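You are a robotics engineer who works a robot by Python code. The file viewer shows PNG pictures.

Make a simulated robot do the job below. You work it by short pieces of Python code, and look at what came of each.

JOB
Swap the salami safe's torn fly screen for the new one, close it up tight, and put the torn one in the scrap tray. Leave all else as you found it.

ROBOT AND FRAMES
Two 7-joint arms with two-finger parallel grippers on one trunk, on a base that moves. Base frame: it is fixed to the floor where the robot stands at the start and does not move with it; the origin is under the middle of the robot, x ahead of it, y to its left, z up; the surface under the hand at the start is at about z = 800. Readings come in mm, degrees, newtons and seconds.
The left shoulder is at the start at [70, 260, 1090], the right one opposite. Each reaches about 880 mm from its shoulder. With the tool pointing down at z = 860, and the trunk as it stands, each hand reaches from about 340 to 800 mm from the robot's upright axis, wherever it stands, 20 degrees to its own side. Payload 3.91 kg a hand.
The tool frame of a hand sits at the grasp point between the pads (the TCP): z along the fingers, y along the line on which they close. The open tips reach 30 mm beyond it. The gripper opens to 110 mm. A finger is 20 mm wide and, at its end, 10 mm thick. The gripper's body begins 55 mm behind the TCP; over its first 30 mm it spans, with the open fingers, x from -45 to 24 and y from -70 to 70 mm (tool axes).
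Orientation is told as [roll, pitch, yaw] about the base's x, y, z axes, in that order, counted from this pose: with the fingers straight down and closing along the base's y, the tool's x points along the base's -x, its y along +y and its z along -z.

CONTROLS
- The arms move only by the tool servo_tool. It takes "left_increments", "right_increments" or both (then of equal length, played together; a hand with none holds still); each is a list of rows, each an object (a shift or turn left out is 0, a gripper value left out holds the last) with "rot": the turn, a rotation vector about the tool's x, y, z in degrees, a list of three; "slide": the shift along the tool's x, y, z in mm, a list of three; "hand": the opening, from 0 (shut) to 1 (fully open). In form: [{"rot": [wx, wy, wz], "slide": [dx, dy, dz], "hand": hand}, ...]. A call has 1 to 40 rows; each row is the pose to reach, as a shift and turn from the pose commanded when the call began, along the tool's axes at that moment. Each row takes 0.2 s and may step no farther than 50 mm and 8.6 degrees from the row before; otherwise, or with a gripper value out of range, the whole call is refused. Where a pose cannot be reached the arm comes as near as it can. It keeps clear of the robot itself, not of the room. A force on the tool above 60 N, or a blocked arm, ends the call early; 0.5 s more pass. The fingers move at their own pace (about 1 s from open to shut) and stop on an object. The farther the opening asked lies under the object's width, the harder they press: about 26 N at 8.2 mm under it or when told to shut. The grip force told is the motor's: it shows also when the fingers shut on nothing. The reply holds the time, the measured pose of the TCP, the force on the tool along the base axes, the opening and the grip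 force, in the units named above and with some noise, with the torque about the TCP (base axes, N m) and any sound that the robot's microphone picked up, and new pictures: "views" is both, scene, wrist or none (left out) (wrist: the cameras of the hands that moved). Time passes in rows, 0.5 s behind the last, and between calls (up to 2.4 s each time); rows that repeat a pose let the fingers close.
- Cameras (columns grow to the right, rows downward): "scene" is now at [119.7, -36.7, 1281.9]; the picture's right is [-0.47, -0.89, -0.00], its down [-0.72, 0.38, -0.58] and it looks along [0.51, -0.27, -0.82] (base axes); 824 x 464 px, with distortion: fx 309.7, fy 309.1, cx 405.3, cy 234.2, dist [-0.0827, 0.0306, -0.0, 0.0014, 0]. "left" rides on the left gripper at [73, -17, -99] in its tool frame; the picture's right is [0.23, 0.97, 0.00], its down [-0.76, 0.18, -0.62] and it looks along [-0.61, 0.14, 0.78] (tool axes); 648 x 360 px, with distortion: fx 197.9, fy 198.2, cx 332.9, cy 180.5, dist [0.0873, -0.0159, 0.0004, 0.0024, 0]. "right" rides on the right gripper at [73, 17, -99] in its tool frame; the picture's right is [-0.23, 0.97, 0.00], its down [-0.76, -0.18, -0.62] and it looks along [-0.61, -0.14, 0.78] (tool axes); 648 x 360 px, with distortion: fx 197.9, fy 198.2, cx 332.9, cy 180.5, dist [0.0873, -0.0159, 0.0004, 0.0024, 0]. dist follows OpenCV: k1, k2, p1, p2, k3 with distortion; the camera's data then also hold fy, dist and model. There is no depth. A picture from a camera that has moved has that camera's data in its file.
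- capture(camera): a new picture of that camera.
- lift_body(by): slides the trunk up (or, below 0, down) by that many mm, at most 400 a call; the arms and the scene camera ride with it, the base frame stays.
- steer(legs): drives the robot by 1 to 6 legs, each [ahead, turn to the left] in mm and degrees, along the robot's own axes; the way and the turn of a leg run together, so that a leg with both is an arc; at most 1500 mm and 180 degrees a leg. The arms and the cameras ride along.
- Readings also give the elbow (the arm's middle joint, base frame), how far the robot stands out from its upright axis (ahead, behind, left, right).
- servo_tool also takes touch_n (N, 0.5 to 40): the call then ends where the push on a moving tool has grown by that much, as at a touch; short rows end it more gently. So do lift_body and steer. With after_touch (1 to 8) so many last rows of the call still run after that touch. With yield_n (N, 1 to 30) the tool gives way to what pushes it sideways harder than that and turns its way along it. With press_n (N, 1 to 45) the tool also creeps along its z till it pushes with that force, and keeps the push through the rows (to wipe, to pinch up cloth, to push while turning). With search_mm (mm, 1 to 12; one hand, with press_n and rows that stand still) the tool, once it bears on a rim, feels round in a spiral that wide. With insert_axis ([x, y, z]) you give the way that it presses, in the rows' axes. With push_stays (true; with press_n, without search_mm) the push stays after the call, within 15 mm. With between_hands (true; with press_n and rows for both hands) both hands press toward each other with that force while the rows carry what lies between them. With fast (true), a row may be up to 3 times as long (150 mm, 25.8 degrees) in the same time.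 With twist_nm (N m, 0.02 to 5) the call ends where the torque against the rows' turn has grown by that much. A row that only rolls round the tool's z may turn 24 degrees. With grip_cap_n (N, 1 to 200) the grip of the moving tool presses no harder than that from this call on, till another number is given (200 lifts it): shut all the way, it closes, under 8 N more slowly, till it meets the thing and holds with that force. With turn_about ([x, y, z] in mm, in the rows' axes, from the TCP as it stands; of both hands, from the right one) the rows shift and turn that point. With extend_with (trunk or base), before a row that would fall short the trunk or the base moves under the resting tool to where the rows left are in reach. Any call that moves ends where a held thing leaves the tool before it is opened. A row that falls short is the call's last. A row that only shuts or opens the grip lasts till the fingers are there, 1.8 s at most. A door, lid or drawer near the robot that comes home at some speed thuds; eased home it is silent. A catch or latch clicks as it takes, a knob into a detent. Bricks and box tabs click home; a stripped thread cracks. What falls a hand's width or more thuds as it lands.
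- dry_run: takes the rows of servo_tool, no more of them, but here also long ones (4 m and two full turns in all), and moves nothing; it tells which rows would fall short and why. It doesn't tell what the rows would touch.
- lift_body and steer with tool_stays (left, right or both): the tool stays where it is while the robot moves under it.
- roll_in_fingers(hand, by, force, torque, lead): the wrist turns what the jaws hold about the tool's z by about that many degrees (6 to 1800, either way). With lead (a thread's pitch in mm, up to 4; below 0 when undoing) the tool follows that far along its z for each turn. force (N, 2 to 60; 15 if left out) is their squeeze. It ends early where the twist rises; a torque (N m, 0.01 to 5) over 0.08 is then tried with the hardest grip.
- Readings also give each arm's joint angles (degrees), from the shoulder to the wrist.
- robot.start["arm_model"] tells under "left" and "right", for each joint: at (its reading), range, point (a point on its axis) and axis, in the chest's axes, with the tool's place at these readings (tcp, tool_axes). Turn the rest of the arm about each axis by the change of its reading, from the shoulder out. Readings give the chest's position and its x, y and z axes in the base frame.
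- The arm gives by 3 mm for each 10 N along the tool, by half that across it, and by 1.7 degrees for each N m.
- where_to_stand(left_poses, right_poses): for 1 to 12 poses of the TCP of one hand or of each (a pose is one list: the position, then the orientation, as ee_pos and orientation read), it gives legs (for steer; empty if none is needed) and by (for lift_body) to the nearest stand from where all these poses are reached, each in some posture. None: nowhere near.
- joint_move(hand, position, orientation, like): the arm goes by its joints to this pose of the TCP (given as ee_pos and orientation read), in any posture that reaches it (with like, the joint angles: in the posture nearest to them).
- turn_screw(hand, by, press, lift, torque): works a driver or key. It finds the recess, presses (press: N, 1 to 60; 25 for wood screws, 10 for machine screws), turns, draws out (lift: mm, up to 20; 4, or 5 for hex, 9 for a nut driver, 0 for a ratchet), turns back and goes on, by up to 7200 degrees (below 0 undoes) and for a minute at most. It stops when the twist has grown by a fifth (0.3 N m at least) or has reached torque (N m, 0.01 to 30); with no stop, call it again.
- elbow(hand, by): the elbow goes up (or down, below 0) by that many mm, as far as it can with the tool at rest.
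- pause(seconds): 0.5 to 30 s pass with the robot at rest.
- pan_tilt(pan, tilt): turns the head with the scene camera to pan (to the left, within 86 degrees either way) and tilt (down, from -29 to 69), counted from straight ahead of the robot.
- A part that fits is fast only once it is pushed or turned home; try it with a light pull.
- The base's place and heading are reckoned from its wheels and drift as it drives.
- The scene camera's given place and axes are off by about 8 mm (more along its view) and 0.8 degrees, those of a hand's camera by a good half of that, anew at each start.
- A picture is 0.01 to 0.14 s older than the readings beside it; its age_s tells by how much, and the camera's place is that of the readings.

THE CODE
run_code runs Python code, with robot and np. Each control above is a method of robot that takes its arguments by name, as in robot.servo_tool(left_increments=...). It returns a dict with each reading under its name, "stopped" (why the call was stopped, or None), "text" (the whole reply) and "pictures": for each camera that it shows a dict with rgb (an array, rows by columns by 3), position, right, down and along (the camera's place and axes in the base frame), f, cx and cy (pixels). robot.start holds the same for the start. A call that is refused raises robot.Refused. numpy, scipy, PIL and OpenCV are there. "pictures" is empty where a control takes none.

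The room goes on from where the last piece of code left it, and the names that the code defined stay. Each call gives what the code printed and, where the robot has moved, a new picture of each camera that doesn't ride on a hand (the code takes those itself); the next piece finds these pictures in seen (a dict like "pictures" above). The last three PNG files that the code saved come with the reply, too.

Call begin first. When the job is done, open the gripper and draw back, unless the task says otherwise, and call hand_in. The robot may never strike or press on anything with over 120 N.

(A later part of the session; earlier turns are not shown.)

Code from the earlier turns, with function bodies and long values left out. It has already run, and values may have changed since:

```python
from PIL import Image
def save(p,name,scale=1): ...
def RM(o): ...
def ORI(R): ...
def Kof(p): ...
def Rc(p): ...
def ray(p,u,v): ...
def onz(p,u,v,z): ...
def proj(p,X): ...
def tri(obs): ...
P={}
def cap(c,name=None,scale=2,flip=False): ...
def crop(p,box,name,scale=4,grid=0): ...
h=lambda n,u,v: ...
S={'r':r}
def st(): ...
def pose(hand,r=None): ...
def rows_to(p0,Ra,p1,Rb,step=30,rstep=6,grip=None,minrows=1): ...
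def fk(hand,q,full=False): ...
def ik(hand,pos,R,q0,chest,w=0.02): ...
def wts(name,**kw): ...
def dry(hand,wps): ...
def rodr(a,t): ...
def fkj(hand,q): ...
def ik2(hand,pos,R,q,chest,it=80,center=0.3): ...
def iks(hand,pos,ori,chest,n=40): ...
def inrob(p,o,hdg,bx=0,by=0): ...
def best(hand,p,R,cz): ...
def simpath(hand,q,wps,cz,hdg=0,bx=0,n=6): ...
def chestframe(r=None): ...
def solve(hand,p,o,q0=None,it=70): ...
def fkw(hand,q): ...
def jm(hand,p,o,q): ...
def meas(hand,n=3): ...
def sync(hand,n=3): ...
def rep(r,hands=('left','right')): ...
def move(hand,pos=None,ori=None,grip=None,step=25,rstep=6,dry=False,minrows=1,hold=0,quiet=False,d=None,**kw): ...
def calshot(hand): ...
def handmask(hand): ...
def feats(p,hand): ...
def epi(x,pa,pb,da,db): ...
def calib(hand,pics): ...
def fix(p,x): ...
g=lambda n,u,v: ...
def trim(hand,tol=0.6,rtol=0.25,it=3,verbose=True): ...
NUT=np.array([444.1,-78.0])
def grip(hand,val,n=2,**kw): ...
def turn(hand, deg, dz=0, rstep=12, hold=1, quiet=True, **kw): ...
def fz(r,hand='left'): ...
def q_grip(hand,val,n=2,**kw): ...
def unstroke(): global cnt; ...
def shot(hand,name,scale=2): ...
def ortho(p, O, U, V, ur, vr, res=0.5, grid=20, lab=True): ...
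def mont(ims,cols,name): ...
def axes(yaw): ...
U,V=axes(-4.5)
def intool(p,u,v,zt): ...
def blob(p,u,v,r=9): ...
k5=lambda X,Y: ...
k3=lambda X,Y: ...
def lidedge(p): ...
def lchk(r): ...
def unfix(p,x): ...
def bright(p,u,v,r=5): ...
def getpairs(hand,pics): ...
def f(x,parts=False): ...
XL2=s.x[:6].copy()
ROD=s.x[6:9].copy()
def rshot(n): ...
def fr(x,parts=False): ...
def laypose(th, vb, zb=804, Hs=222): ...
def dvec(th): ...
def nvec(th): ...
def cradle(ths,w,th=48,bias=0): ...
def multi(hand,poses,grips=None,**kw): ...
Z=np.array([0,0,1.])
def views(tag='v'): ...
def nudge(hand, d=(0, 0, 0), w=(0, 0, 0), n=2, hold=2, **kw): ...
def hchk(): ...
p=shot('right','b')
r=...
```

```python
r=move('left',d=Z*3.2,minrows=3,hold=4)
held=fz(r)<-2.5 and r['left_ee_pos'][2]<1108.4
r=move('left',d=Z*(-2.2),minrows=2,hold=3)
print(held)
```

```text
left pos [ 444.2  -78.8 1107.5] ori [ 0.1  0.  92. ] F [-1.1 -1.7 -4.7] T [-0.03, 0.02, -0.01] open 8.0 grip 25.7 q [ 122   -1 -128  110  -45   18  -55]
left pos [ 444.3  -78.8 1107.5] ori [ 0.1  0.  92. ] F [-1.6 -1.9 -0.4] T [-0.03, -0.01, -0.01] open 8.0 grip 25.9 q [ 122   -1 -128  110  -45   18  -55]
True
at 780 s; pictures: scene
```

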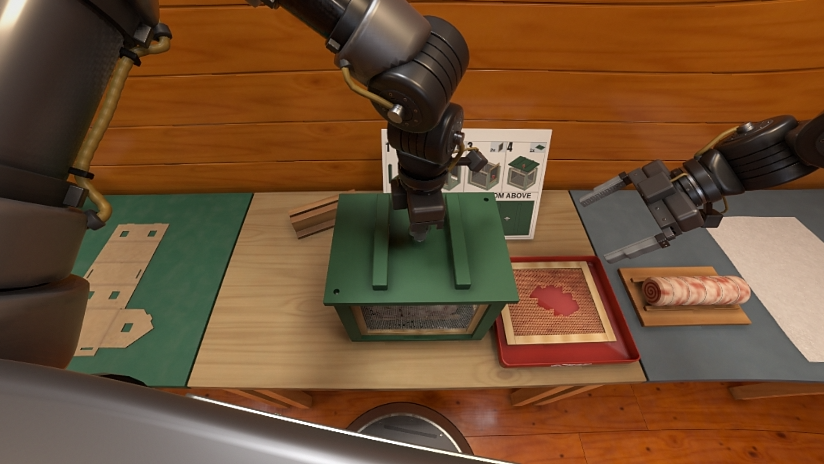

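```python
AX=np.array([444.3,-79.1]);cnt2=1
def onstroke():
    global cnt2
    z=1107.3-0.625*cnt2
    q_grip('left',0.56,2)
    turn('left',180,0,rstep=20)
    move('left',[*AX,z],[0,0,272],quiet=True,minrows=2); trim('left',it=2,tol=0.8,rtol=0.5,verbose=False)
    r=q_grip('left',0,3); a=np.array(r['left_ee_pos']); op=r['left_opening']
    if not 6<op<10: rep(r,('left',)); return 'badgrip'
    r=turn('left',-180,-0.7,rstep=6 if cnt2>=8 else 8.4,hold=2,twist_nm=0.22); b=np.array(r['left_ee_pos'])
    cnt2+=1
    print(cnt2,'grip',a,op,'after',b,r['left_orientation'][2],r['left_opening'],'dz',round(b[2]-a[2],1),'F',r['left_ft_force'],'Tz',r['left_wrist_torque'][2])
    return 'stop' if r['stopped'] else 'on'
for i in range(6):
    s=onstroke()
    if s!='on':break
print(s);shot('left','a');
```

```text
2 grip [ 444.7  -78.5 1106.7] 7.7 after [ 444.7  -77.2 1107.6] 91.8 7.7 dz 0.9 F [0.2, 4.7, 0.5] Tz 0.04
3 grip [ 445.1  -80.  1106.9] 7.9 after [ 444.2  -76.8 1106.1] 92.0 7.9 dz -0.8 F [-1.2, 4.9, 1.2] Tz 0.06
4 grip [ 444.3  -78.7 1106.3] 7.6 after [ 444.3  -78.  1106.5] 92.0 7.6 dz 0.2 F [-1.1, 2.2, 1.5] Tz 0.03
5 grip [ 443.7  -78.8 1105.2] 7.5 after [ 445.2  -76.9 1104. ] 92.0 7.5 dz -1.2 F [-1.6, 5.7, -0.7] Tz 0.03
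6 grip [ 445.6  -77.9 1103.5] 7.6 after [ 444.1  -78.  1103.4] 91.7 7.6 dz -0.1 F [0.4, 1.4, 1.8] Tz 0.02
7 grip [ 444.1  -76.4 1103.3] 7.7 after [ 445.5  -78.6 1102.5] 91.3 7.7 dz -0.8 F [-0.3, -3.1, 0.8] Tz 0.01
on
at 862 s; pictures: scene, a.png
```

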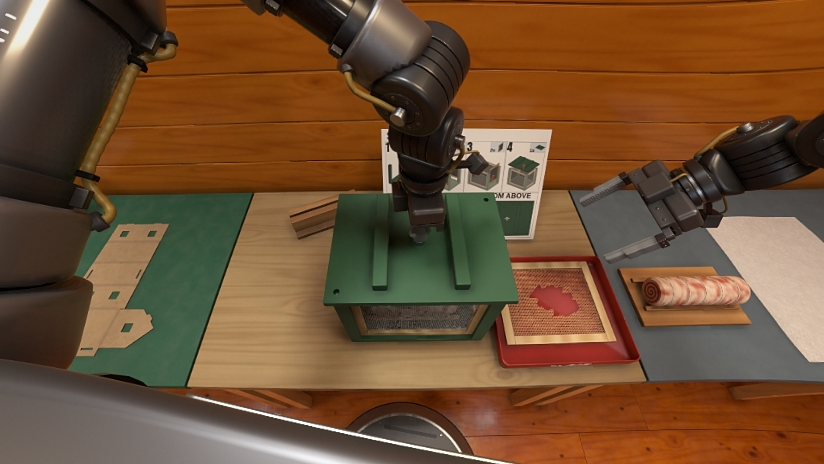

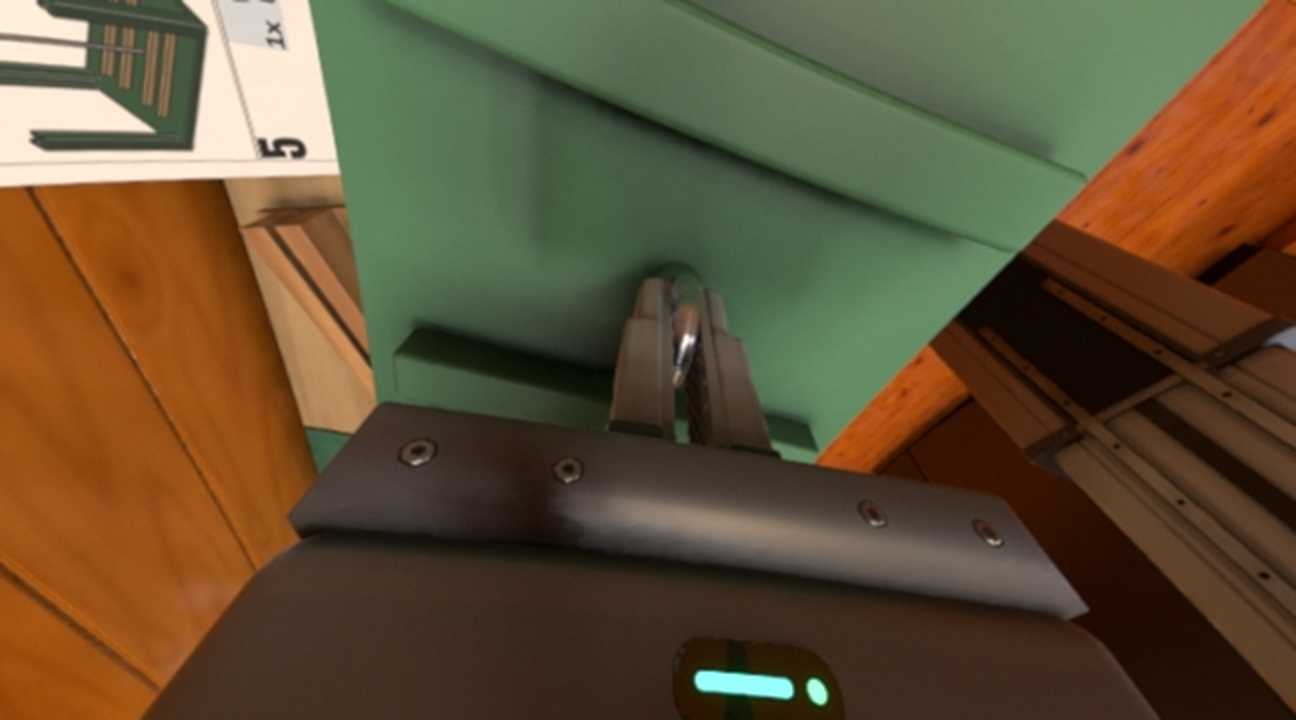

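```python
AX=np.array([444.5,-78.2])
for i in range(6):
    s=onstroke()
    if s!='on':break
print(s);r=robot.pause(seconds=0.8);rep(r,('left',));shot('left','a');
```

```text
8 grip [ 443.5  -77.8 1101.6] 7.9 after [ 443.5  -78.2 1101.1] 91.7 7.9 dz -0.5 F [-5.5, -2.0, -0.2] Tz 0.01
9 grip [ 444.1  -78.6 1103.5] 8.1 after [ 445.4  -78.6 1102.7] 91.6 7.4 dz -0.8 F [2.5, 2.8, 3.4] Tz 0.03
10 grip [ 444.6  -77.6 1102.4] 7.7 after [ 444.4  -80.  1101.5] 91.9 7.7 dz -0.9 F [-3.6, -1.0, -1.1] Tz 0.09
left pos [ 443.8  -77.4 1101.6] ori [   0.    -0.3 -111. ] F [-1.1  1.5 -0.2] T [0.02, -0.04, -0.23] open 7.7 grip 26.5 q [ 110    4 -111  108  -65   13   97]
  >> stopped in row 5 (left hand): the torque grew by the amount asked; the commanded pose is now the measured one ['stopped in row 5 (left hand): the torque grew by the amount asked; the commanded pose is now the measured one']
11 grip [ 443.7  -77.4 1101.7] 7.7 after [ 443.8  -77.4 1101.6] -111.0 7.7 dz -0.1 F [-1.1, 1.5, -0.2] Tz -0.23
stop
left pos [ 443.8  -77.5 1101.6] ori [   0.1   -0.2 -110.6] F [0.1 2.  0.7] T [-0.23, 0.18, -0.1] open 7.7 grip 26.1 q [ 110    4 -111  108  -65   13   97]
at 918 s; pictures: scene, a.png
```

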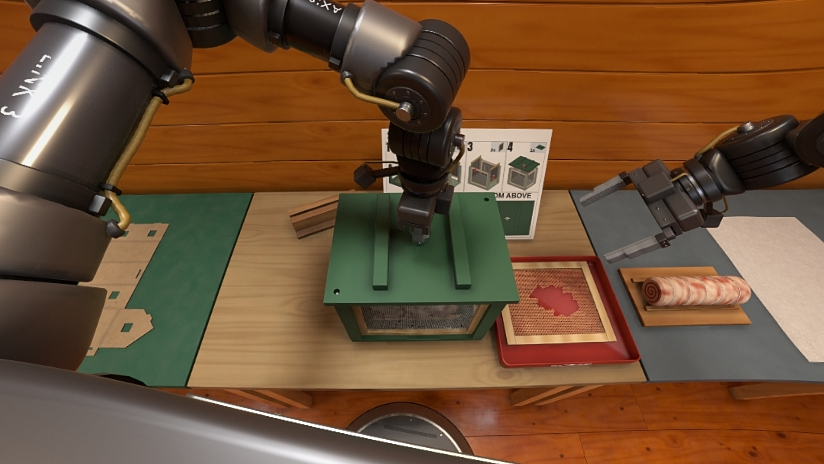

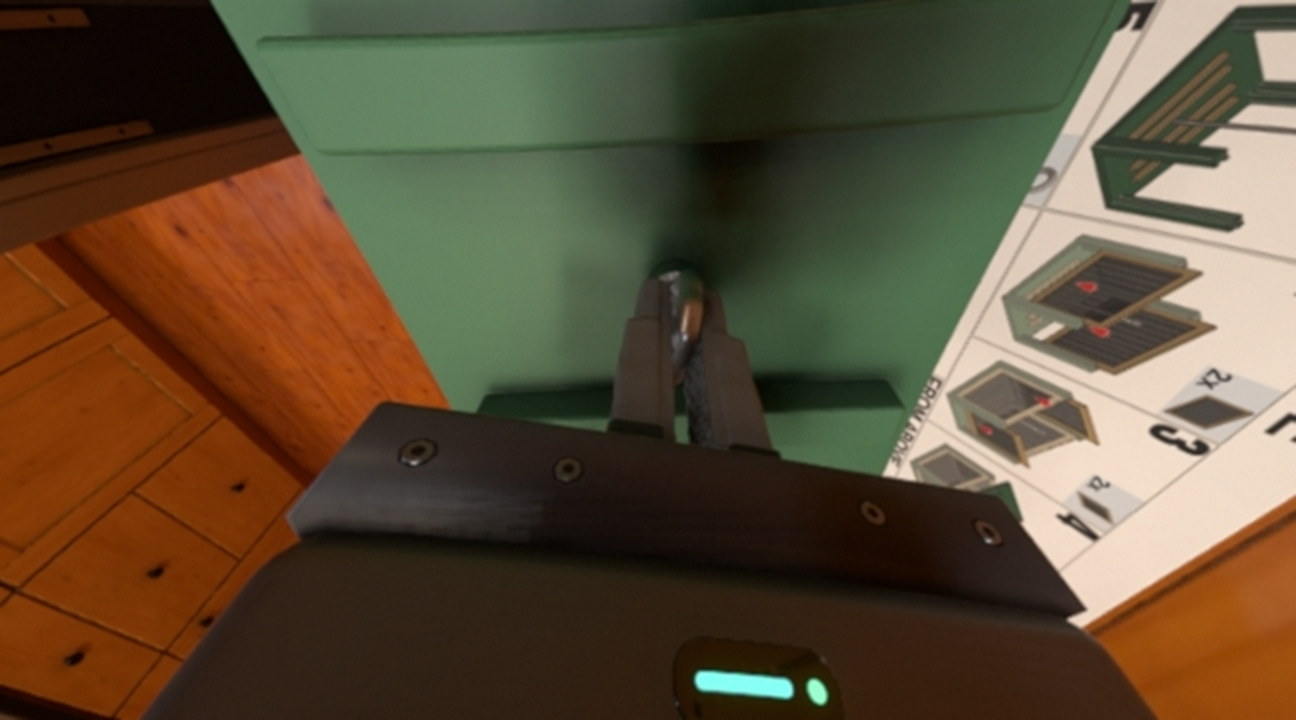

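```python
for i in range(14):
    r=turn('left',-2,0,rstep=1,hold=3,quiet=False)
    if r['left_wrist_torque'][2]>0.42 or r['left_opening']>8.8 or r['stopped']:break
shot('left','a');
```

```text
left pos [ 443.7  -77.5 1101.6] ori [   0.    -0.2 -112.1] F [1.8 0.5 1.6] T [0.21, 0.04, 0.23] open 7.7 grip 26.2 q [ 110    4 -111  109  -65   13   96]
left pos [ 443.7  -77.5 1101.6] ori [   0.1   -0.1 -114. ] F [0.3 2.9 0.9] T [-0.12, 0.17, 0.26] open 7.7 grip 25.9 q [ 110    4 -111  108  -65   13   94]
left pos [ 443.7  -77.5 1101.6] ori [   0.    -0.1 -116. ] F [0.  3.  0.9] T [-0.29, -0.01, 0.16] open 7.7 grip 25.4 q [ 110    4 -112  108  -65   13   92]
left pos [ 443.7  -77.5 1101.6] ori [   0.     0.  -117.8] F [ 1.9 -1.3  0.5] T [0.17, -0.19, 0.18] open 7.7 grip 25.4 q [ 110    4 -112  109  -65   13   90]
left pos [ 443.7  -77.5 1101.6] ori [   0.    -0.2 -119.8] F [-1.2 -0.6 -0.6] T [0.35, -0.14, 0.28] open 7.7 grip 25.6 q [ 110    4 -112  108  -65   13   88]
left pos [ 443.7  -77.6 1101.6] ori [   0.     0.  -122.3] F [-1.   2.7  0.9] T [-0.25, 0.22, 0.28] open 7.7 grip 25.8 q [ 110    4 -112  108  -64   13   86]
left pos [ 443.7  -77.5 1101.6] ori [   0.    -0.1 -124.2] F [-1.5 -2.   0.4] T [0.02, -0.06, 0.19] open 7.7 grip 25.9 q [ 110    4 -112  109  -64   13   84]
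left pos [ 443.7  -77.5 1101.6] ori [  -0.1   -0.2 -125.9] F [-1.3 -0.9  0.3] T [0.34, -0.15, 0.3] open 7.7 grip 26.0 q [ 110    4 -112  109  -64   13   82]
left pos [ 443.7  -77.5 1101.6] ori [   0.    -0.2 -128. ] F [-2.3  2.7  0.8] T [-0.37, 0.23, 0.34] open 7.7 grip 25.6 q [ 110    4 -112  108  -64   13   80]
left pos [ 443.8  -77.5 1101.6] ori [   0.    -0.2 -130.1] F [-3.4 -0.1  0.8] T [0.04, -0.03, 0.24] open 7.7 grip 26.1 q [ 111    4 -112  108  -64   13   78]
left pos [ 443.8  -77.5 1101.6] ori [   0.1   -0.4 -132.1] F [-1.3 -1.7  0.2] T [0.28, -0.22, 0.32] open 7.7 grip 26.4 q [ 111    4 -112  109  -64   13   76]
left pos [ 443.8  -77.5 1101.6] ori [   0.1   -0.4 -134. ] F [-0.5  1.3 -0.9] T [-0.36, 0.24, 0.3] open 7.7 grip 26.0 q [ 111    4 -112  109  -64   13   74]
left pos [ 443.8  -77.4 1101.6] ori [  -0.1   -0.4 -136.1] F [-2.1 -1.4 -0.4] T [0.31, -0.22, 0.35] open 7.7 grip 26.2 q [ 111    4 -113  109  -63   13   72]
left pos [ 443.8  -77.4 1101.6] ori [  -0.1   -0.4 -138. ] F [-0.1  1.2 -0.7] T [-0.2, 0.2, 0.43] open 7.7 grip 25.8 q [ 112    4 -114  109  -62   14   71]
at 934 s; pictures: scene, a.png
```

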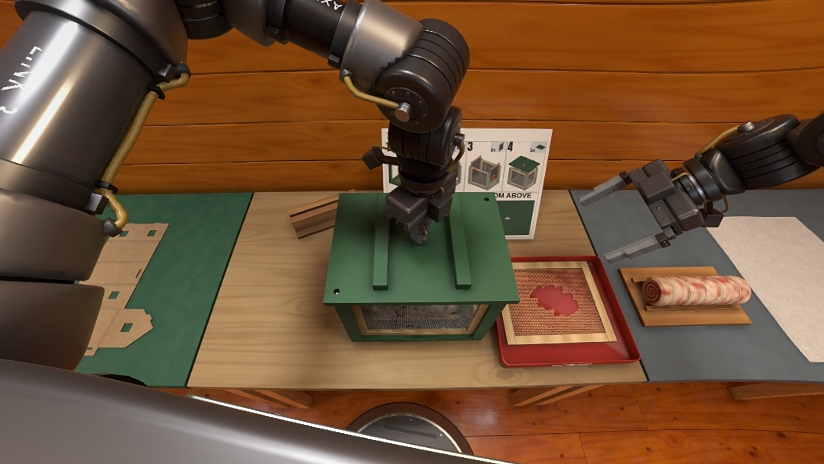

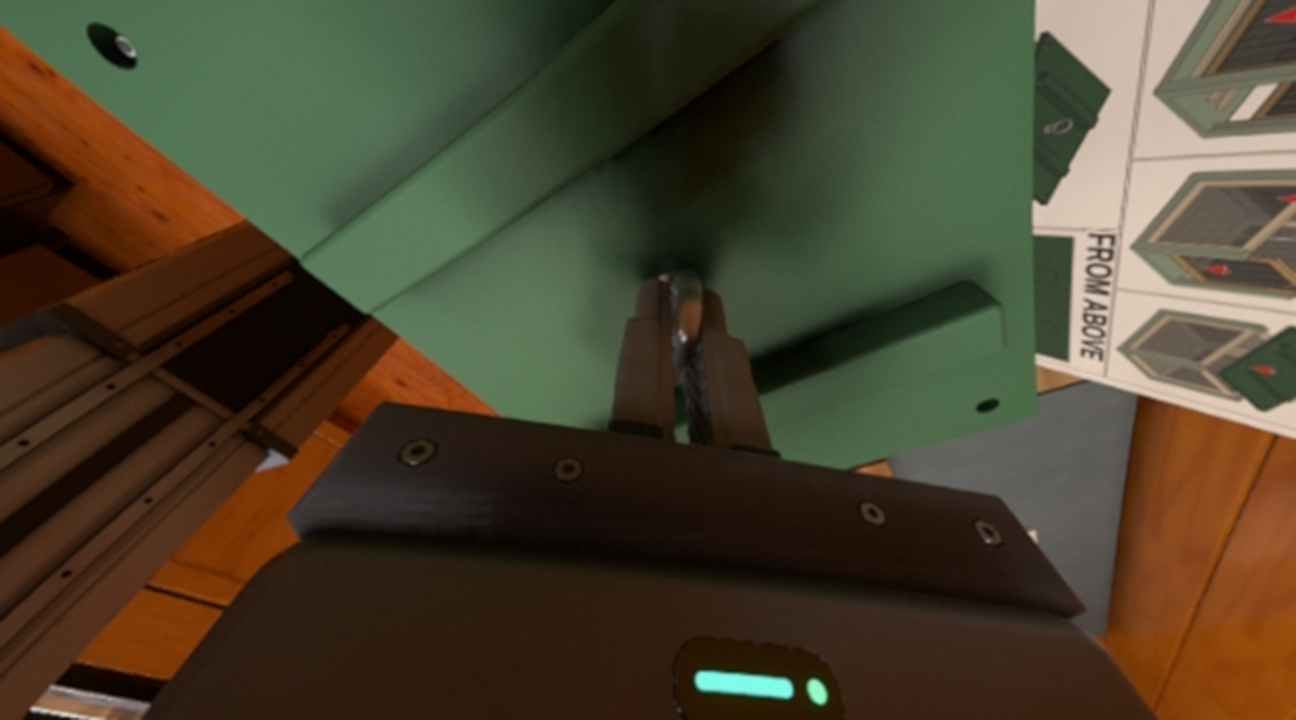

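```python
Ts=[]
for i in range(10):
    r=turn('left',-3,0,rstep=1,hold=4,quiet=False);Ts.append(r['left_wrist_torque'][2])
    if np.mean(Ts[-2:])>0.55 or r['left_opening']>8.8 or r['stopped']:break
shot('left','a');
```

```text
left pos [ 443.8  -77.4 1101.7] ori [   0.1   -0.3 -140.8] F [ 0.4 -0.7 -0.2] T [-0.04, -0.02, 0.23] open 7.7 grip 26.1 q [ 112    4 -114  109  -62   14   68]
left pos [ 443.8  -77.4 1101.7] ori [   0.1   -0.4 -143.9] F [ 0.5 -1.9  0.5] T [-0.25, 0.21, 0.34] open 7.7 grip 26.2 q [ 112    4 -114  109  -62   14   65]
left pos [ 443.8  -77.4 1101.7] ori [   0.1   -0.4 -146.8] F [-2.9  0.5  0. ] T [-0.14, 0.17, 0.29] open 7.7 grip 26.1 q [ 112    4 -114  109  -62   14   62]
left pos [ 443.8  -77.4 1101.7] ori [   0.1   -0.4 -149.9] F [-3.5  0.5 -0.8] T [0.14, 0.04, 0.47] open 7.8 grip 25.9 q [ 112    4 -114  109  -61   14   59]
left pos [ 443.8  -77.4 1101.7] ori [   0.1   -0.5 -152.8] F [3.4 1.  1.4] T [-0.23, 0.29, 0.44] open 8.1 grip 26.2 q [ 112    4 -114  109  -61   14   56]
left pos [ 443.8  -77.4 1101.6] ori [   0.    -0.3 -155.6] F [1.6 1.8 0.7] T [0.16, -0.27, 0.39] open 8.1 grip 25.9 q [ 112    3 -115  109  -61   14   53]
left pos [ 443.8  -77.5 1101.6] ori [  -0.1   -0.2 -158.6] F [-0.3  0.1  1.4] T [-0.06, 0.06, 0.37] open 8.1 grip 26.3 q [ 112    3 -115  109  -61   14   50]
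left pos [ 443.8  -77.4 1101.6] ori [   0.    -0.3 -161.7] F [-2.1  1.1  0.4] T [0.16, -0.25, 0.4] open 8.2 grip 26.4 q [ 112    3 -115  109  -61   14   47]
left pos [ 443.8  -77.5 1101.6] ori [   0.    -0.4 -164.6] F [0.7 0.6 0.1] T [-0.08, 0.1, 0.36] open 8.2 grip 26.3 q [ 113    3 -115  109  -60   14   44]
left pos [ 443.7  -77.5 1101.6] ori [   0.1   -0.3 -167.7] F [2.9 0.  0.2] T [-0.11, 0.04, 0.56] open 8.4 grip 26.1 q [ 114    3 -116  109  -59   15   42]
at 950 s; pictures: scene, a.png
```

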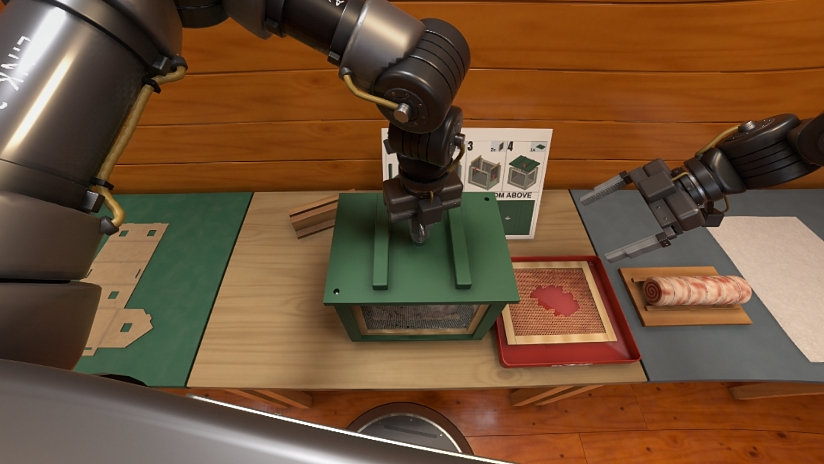

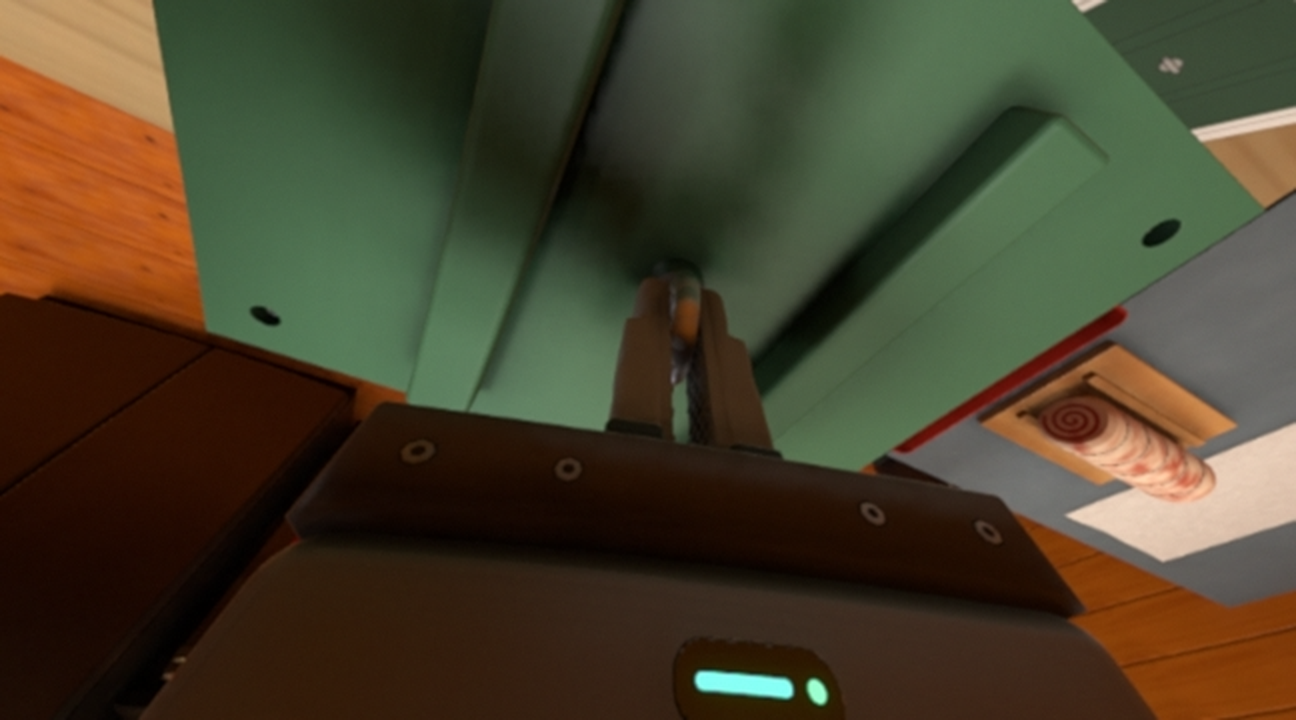

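```python
turn('left',1.5,0,rstep=1,hold=1)
grip('left',0.2,2);grip('left',0.55,1)
move('left',d=Z*60,step=6,touch_n=5,quiet=True)
move('left',[444,-78,1170],[0,0,176],grip=1.0,quiet=True);shot('left','f1')
move('left',[500,230,1220],[0,0,100],quiet=True)
move('right',[430,-470,1200],[0,0,85],step=15,rstep=3,quiet=True);shot('right','f2')
r=robot.pan_tilt(pan=10,tilt=55);S['r']=r;P['fs']=r['pictures']['scene']
mont([Image.fromarray(x['rgb']).crop((180,120,780,400)).resize((1500,700),Image.BICUBIC) for x in (P['s5'],P['fs'])],1,'a.png')
```

```text
left pos [ 443.7  -77.8 1101.4] ori [   0.1   -0.3 -167. ] F [ 0.5 -0.5  0.1] T [0.02, 0.01, -0.02] open 21.8 grip 0.0 q [ 113    3 -116  109  -59   15   42]
left pos [ 444.4  -79.3 1100.6] ori [   0.1   -0.3 -167. ] F [-0.3 -0.4  0.7] T [0.0, -0.01, 0.03] open 61.0 grip 0.1 q [ 113    3 -116  109  -59   15   42]
at 966 s; pictures: scene, f1.png, f2.png, a.png
```

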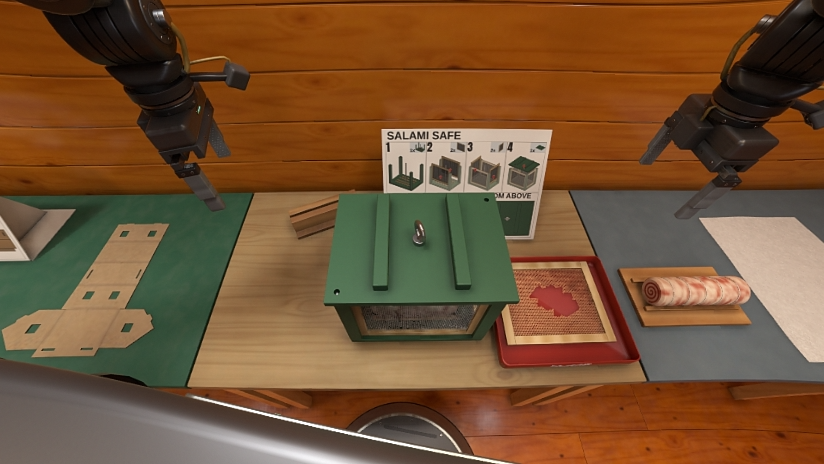

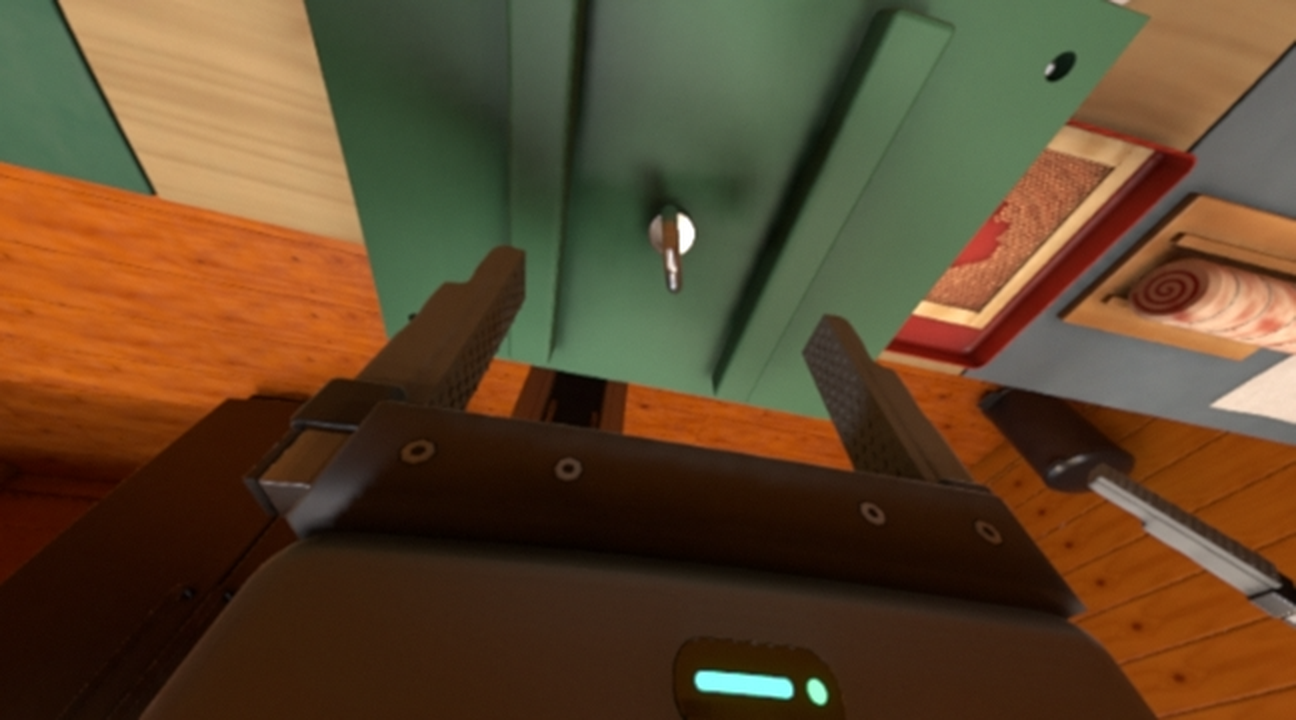

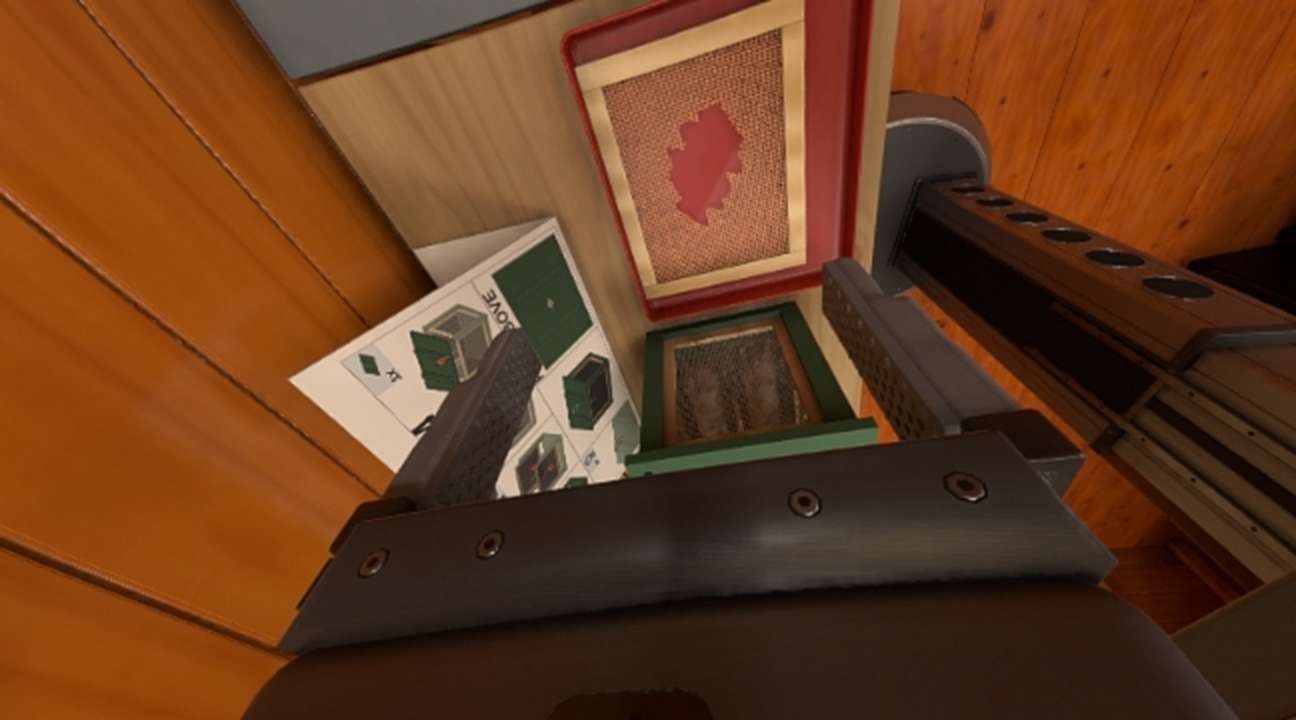

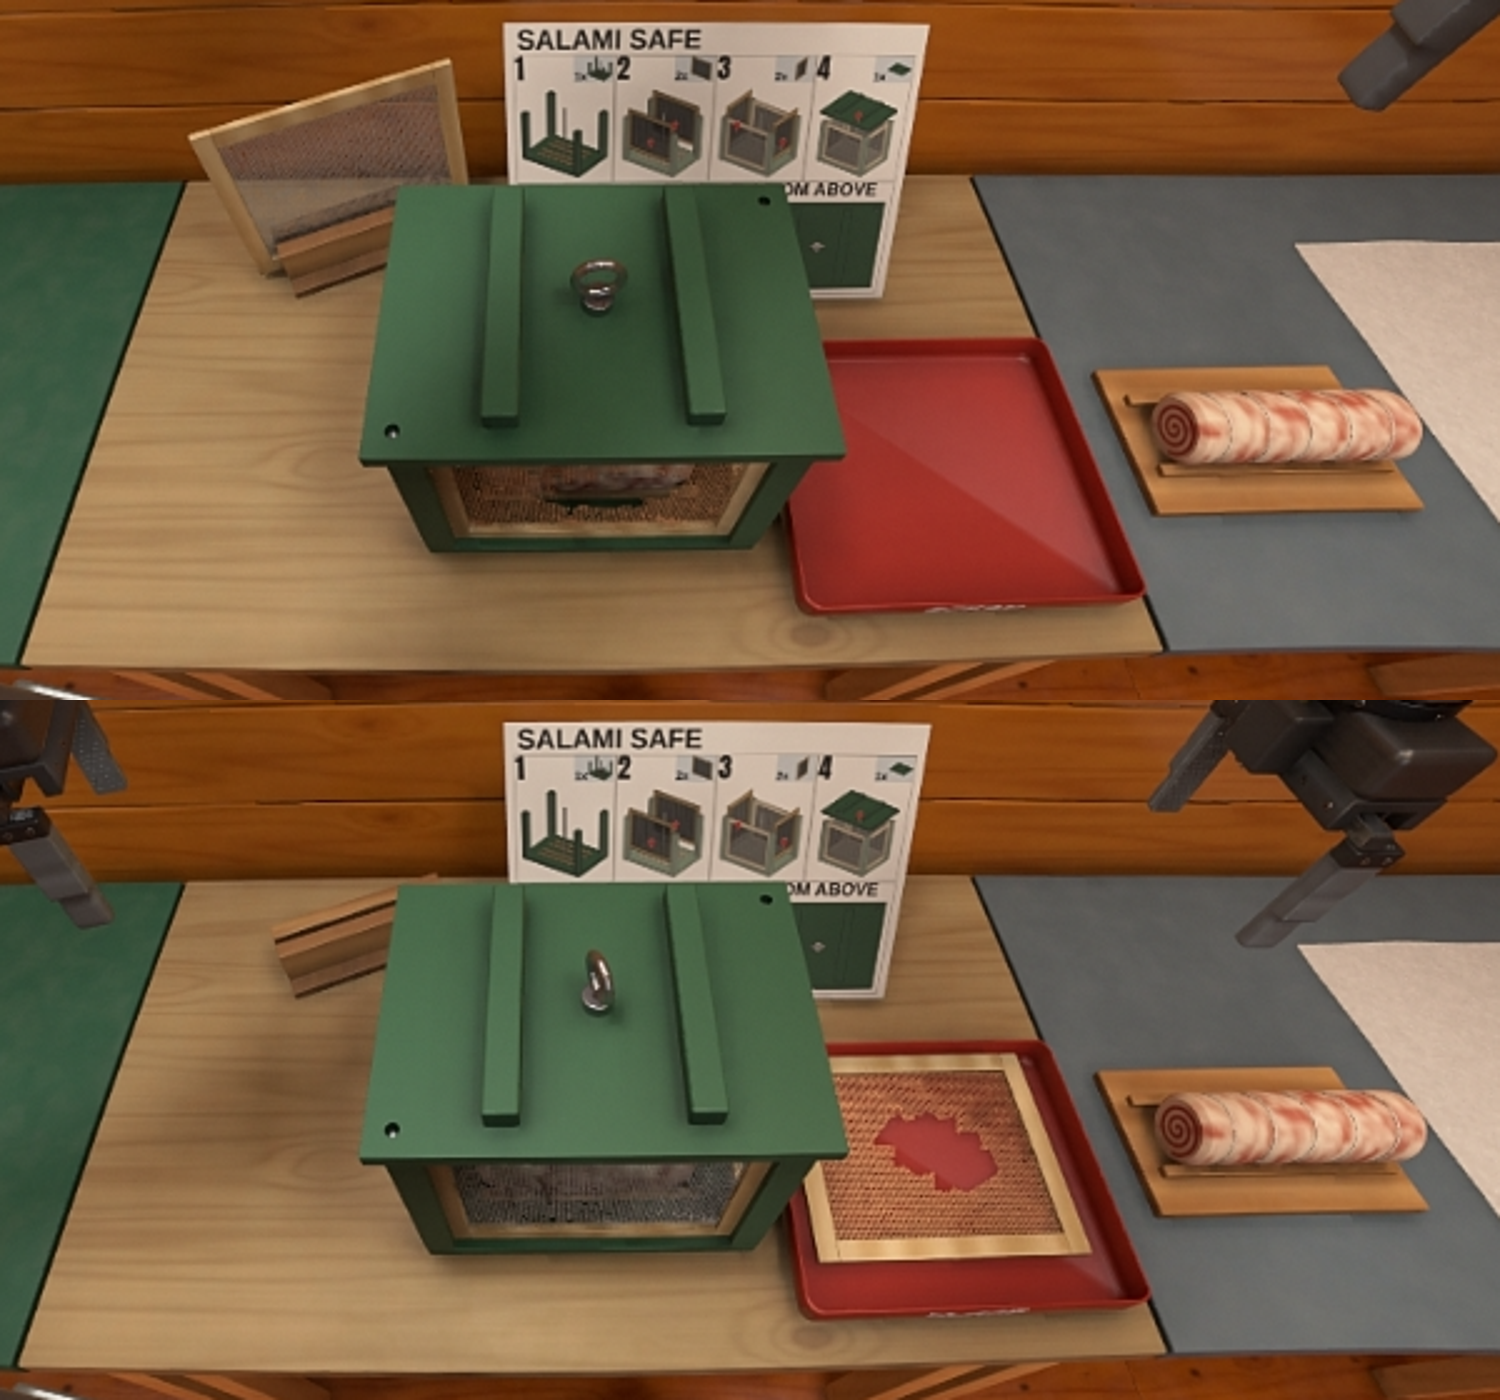

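```python
def zonaxis(p,u,v,xy):
    o,d=ray(p,u,v);t=(np.array(xy)-o[:2])@d[:2]/(d[:2]@d[:2]);return o+d*t
old=fix(P['n176'],XL2)
print('collar top before',zonaxis(old,300+329/8-.5,75+346/8-.5,[444.5,-78.2]),'now',zonaxis(P['f1'],672/2-.25,233/2-.25,[444.5,-78.2]))
mont([ortho(p,[*NUT,1053.6],U,V,(-180,180),(-140,140),0.5) for p in (old,P['f1'],P['s5'],P['fs'])],2,'a.png')
r=robot.pause(seconds=2);rep(r)
```

```text
collar top before [ 444.7  -78.9 1064.1] now [ 444.6  -78.7 1059.8]
left pos [ 497.3  230.8 1219.3] ori [ -0.1   0.1 100.4] F [0.4 0.1 0.7] T [0.03, 0.0, -0.01] open 109.9 grip 0.2 q [ 139   49 -128  126  -73   25  -85]
right pos [ 433.8 -470.6 1203.8] ori [ 0.3  0.  85.1] F [-0.2  0.3  0.7] T [0.0, 0.01, -0.04] open 110.1 grip 0.1 q [ 126   37 -126   96  -75   26   44]
at 968 s; pictures: scene, a.png
```

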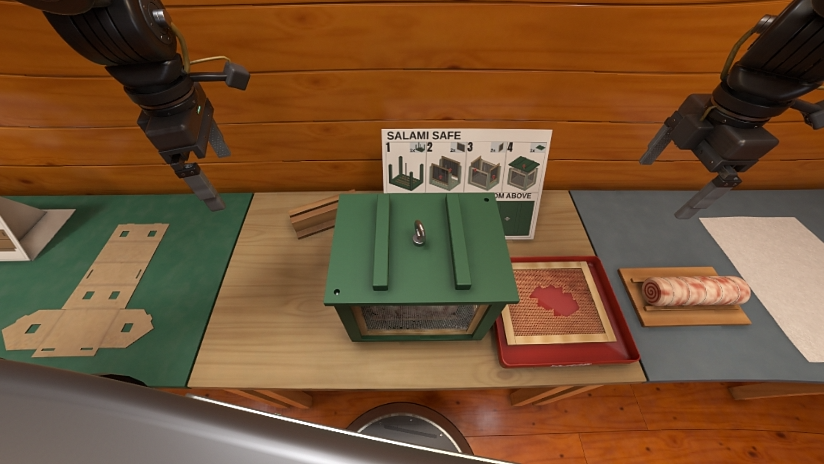

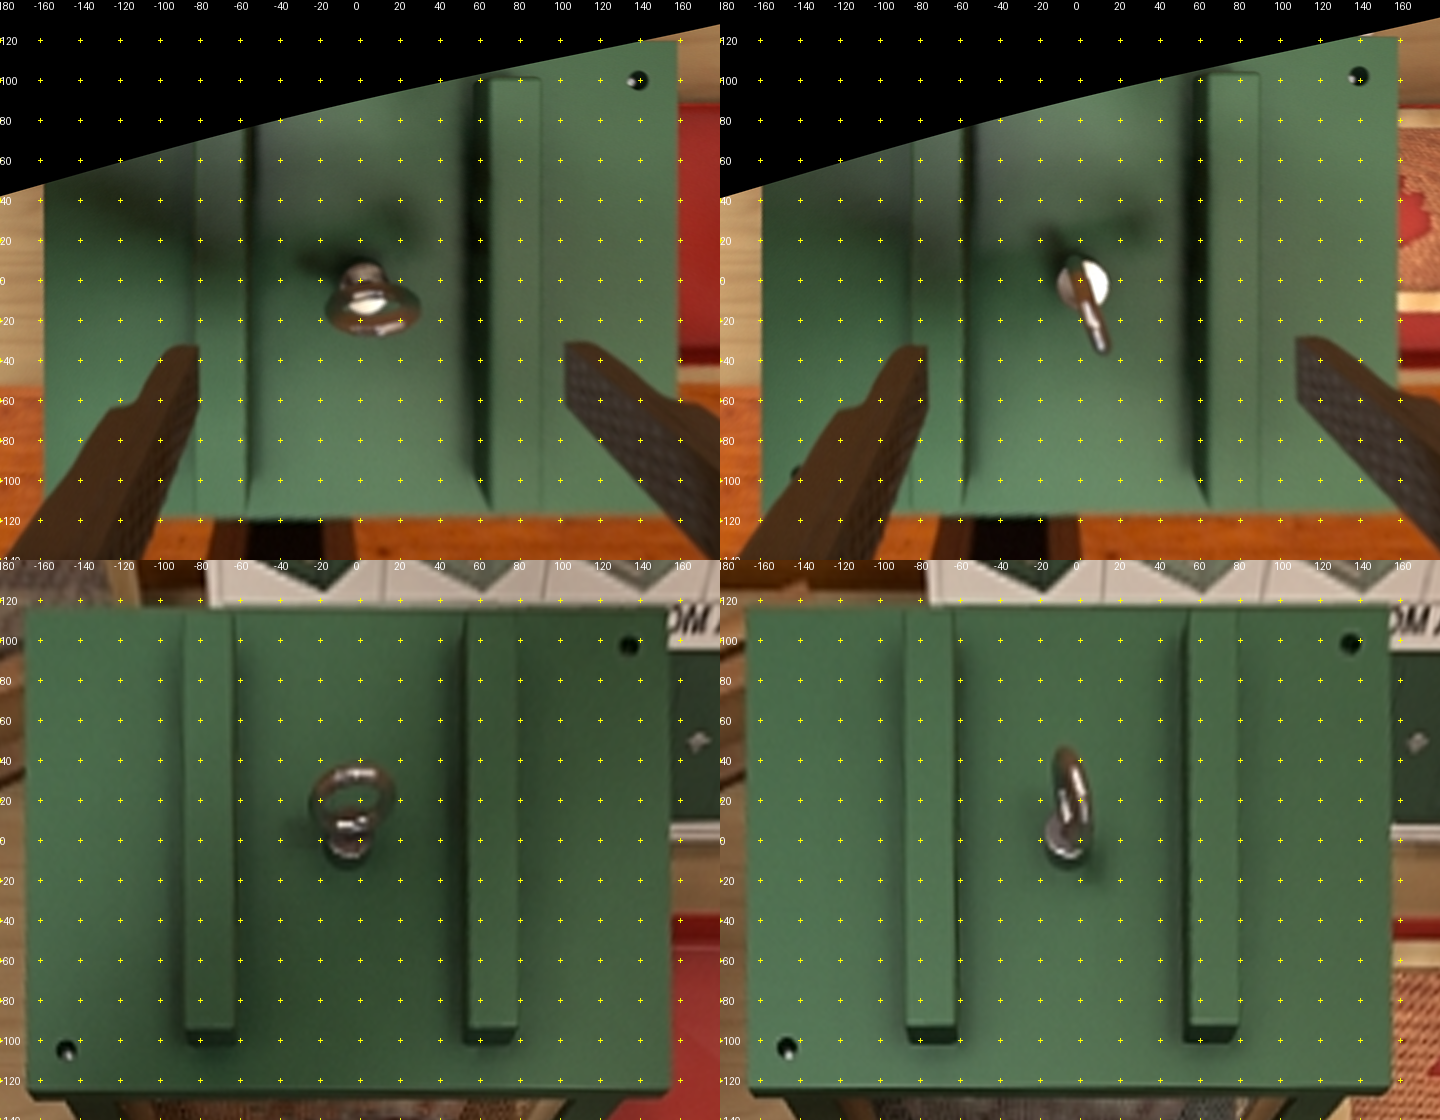

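Request:
hand_in()

```text
Handed in.
```

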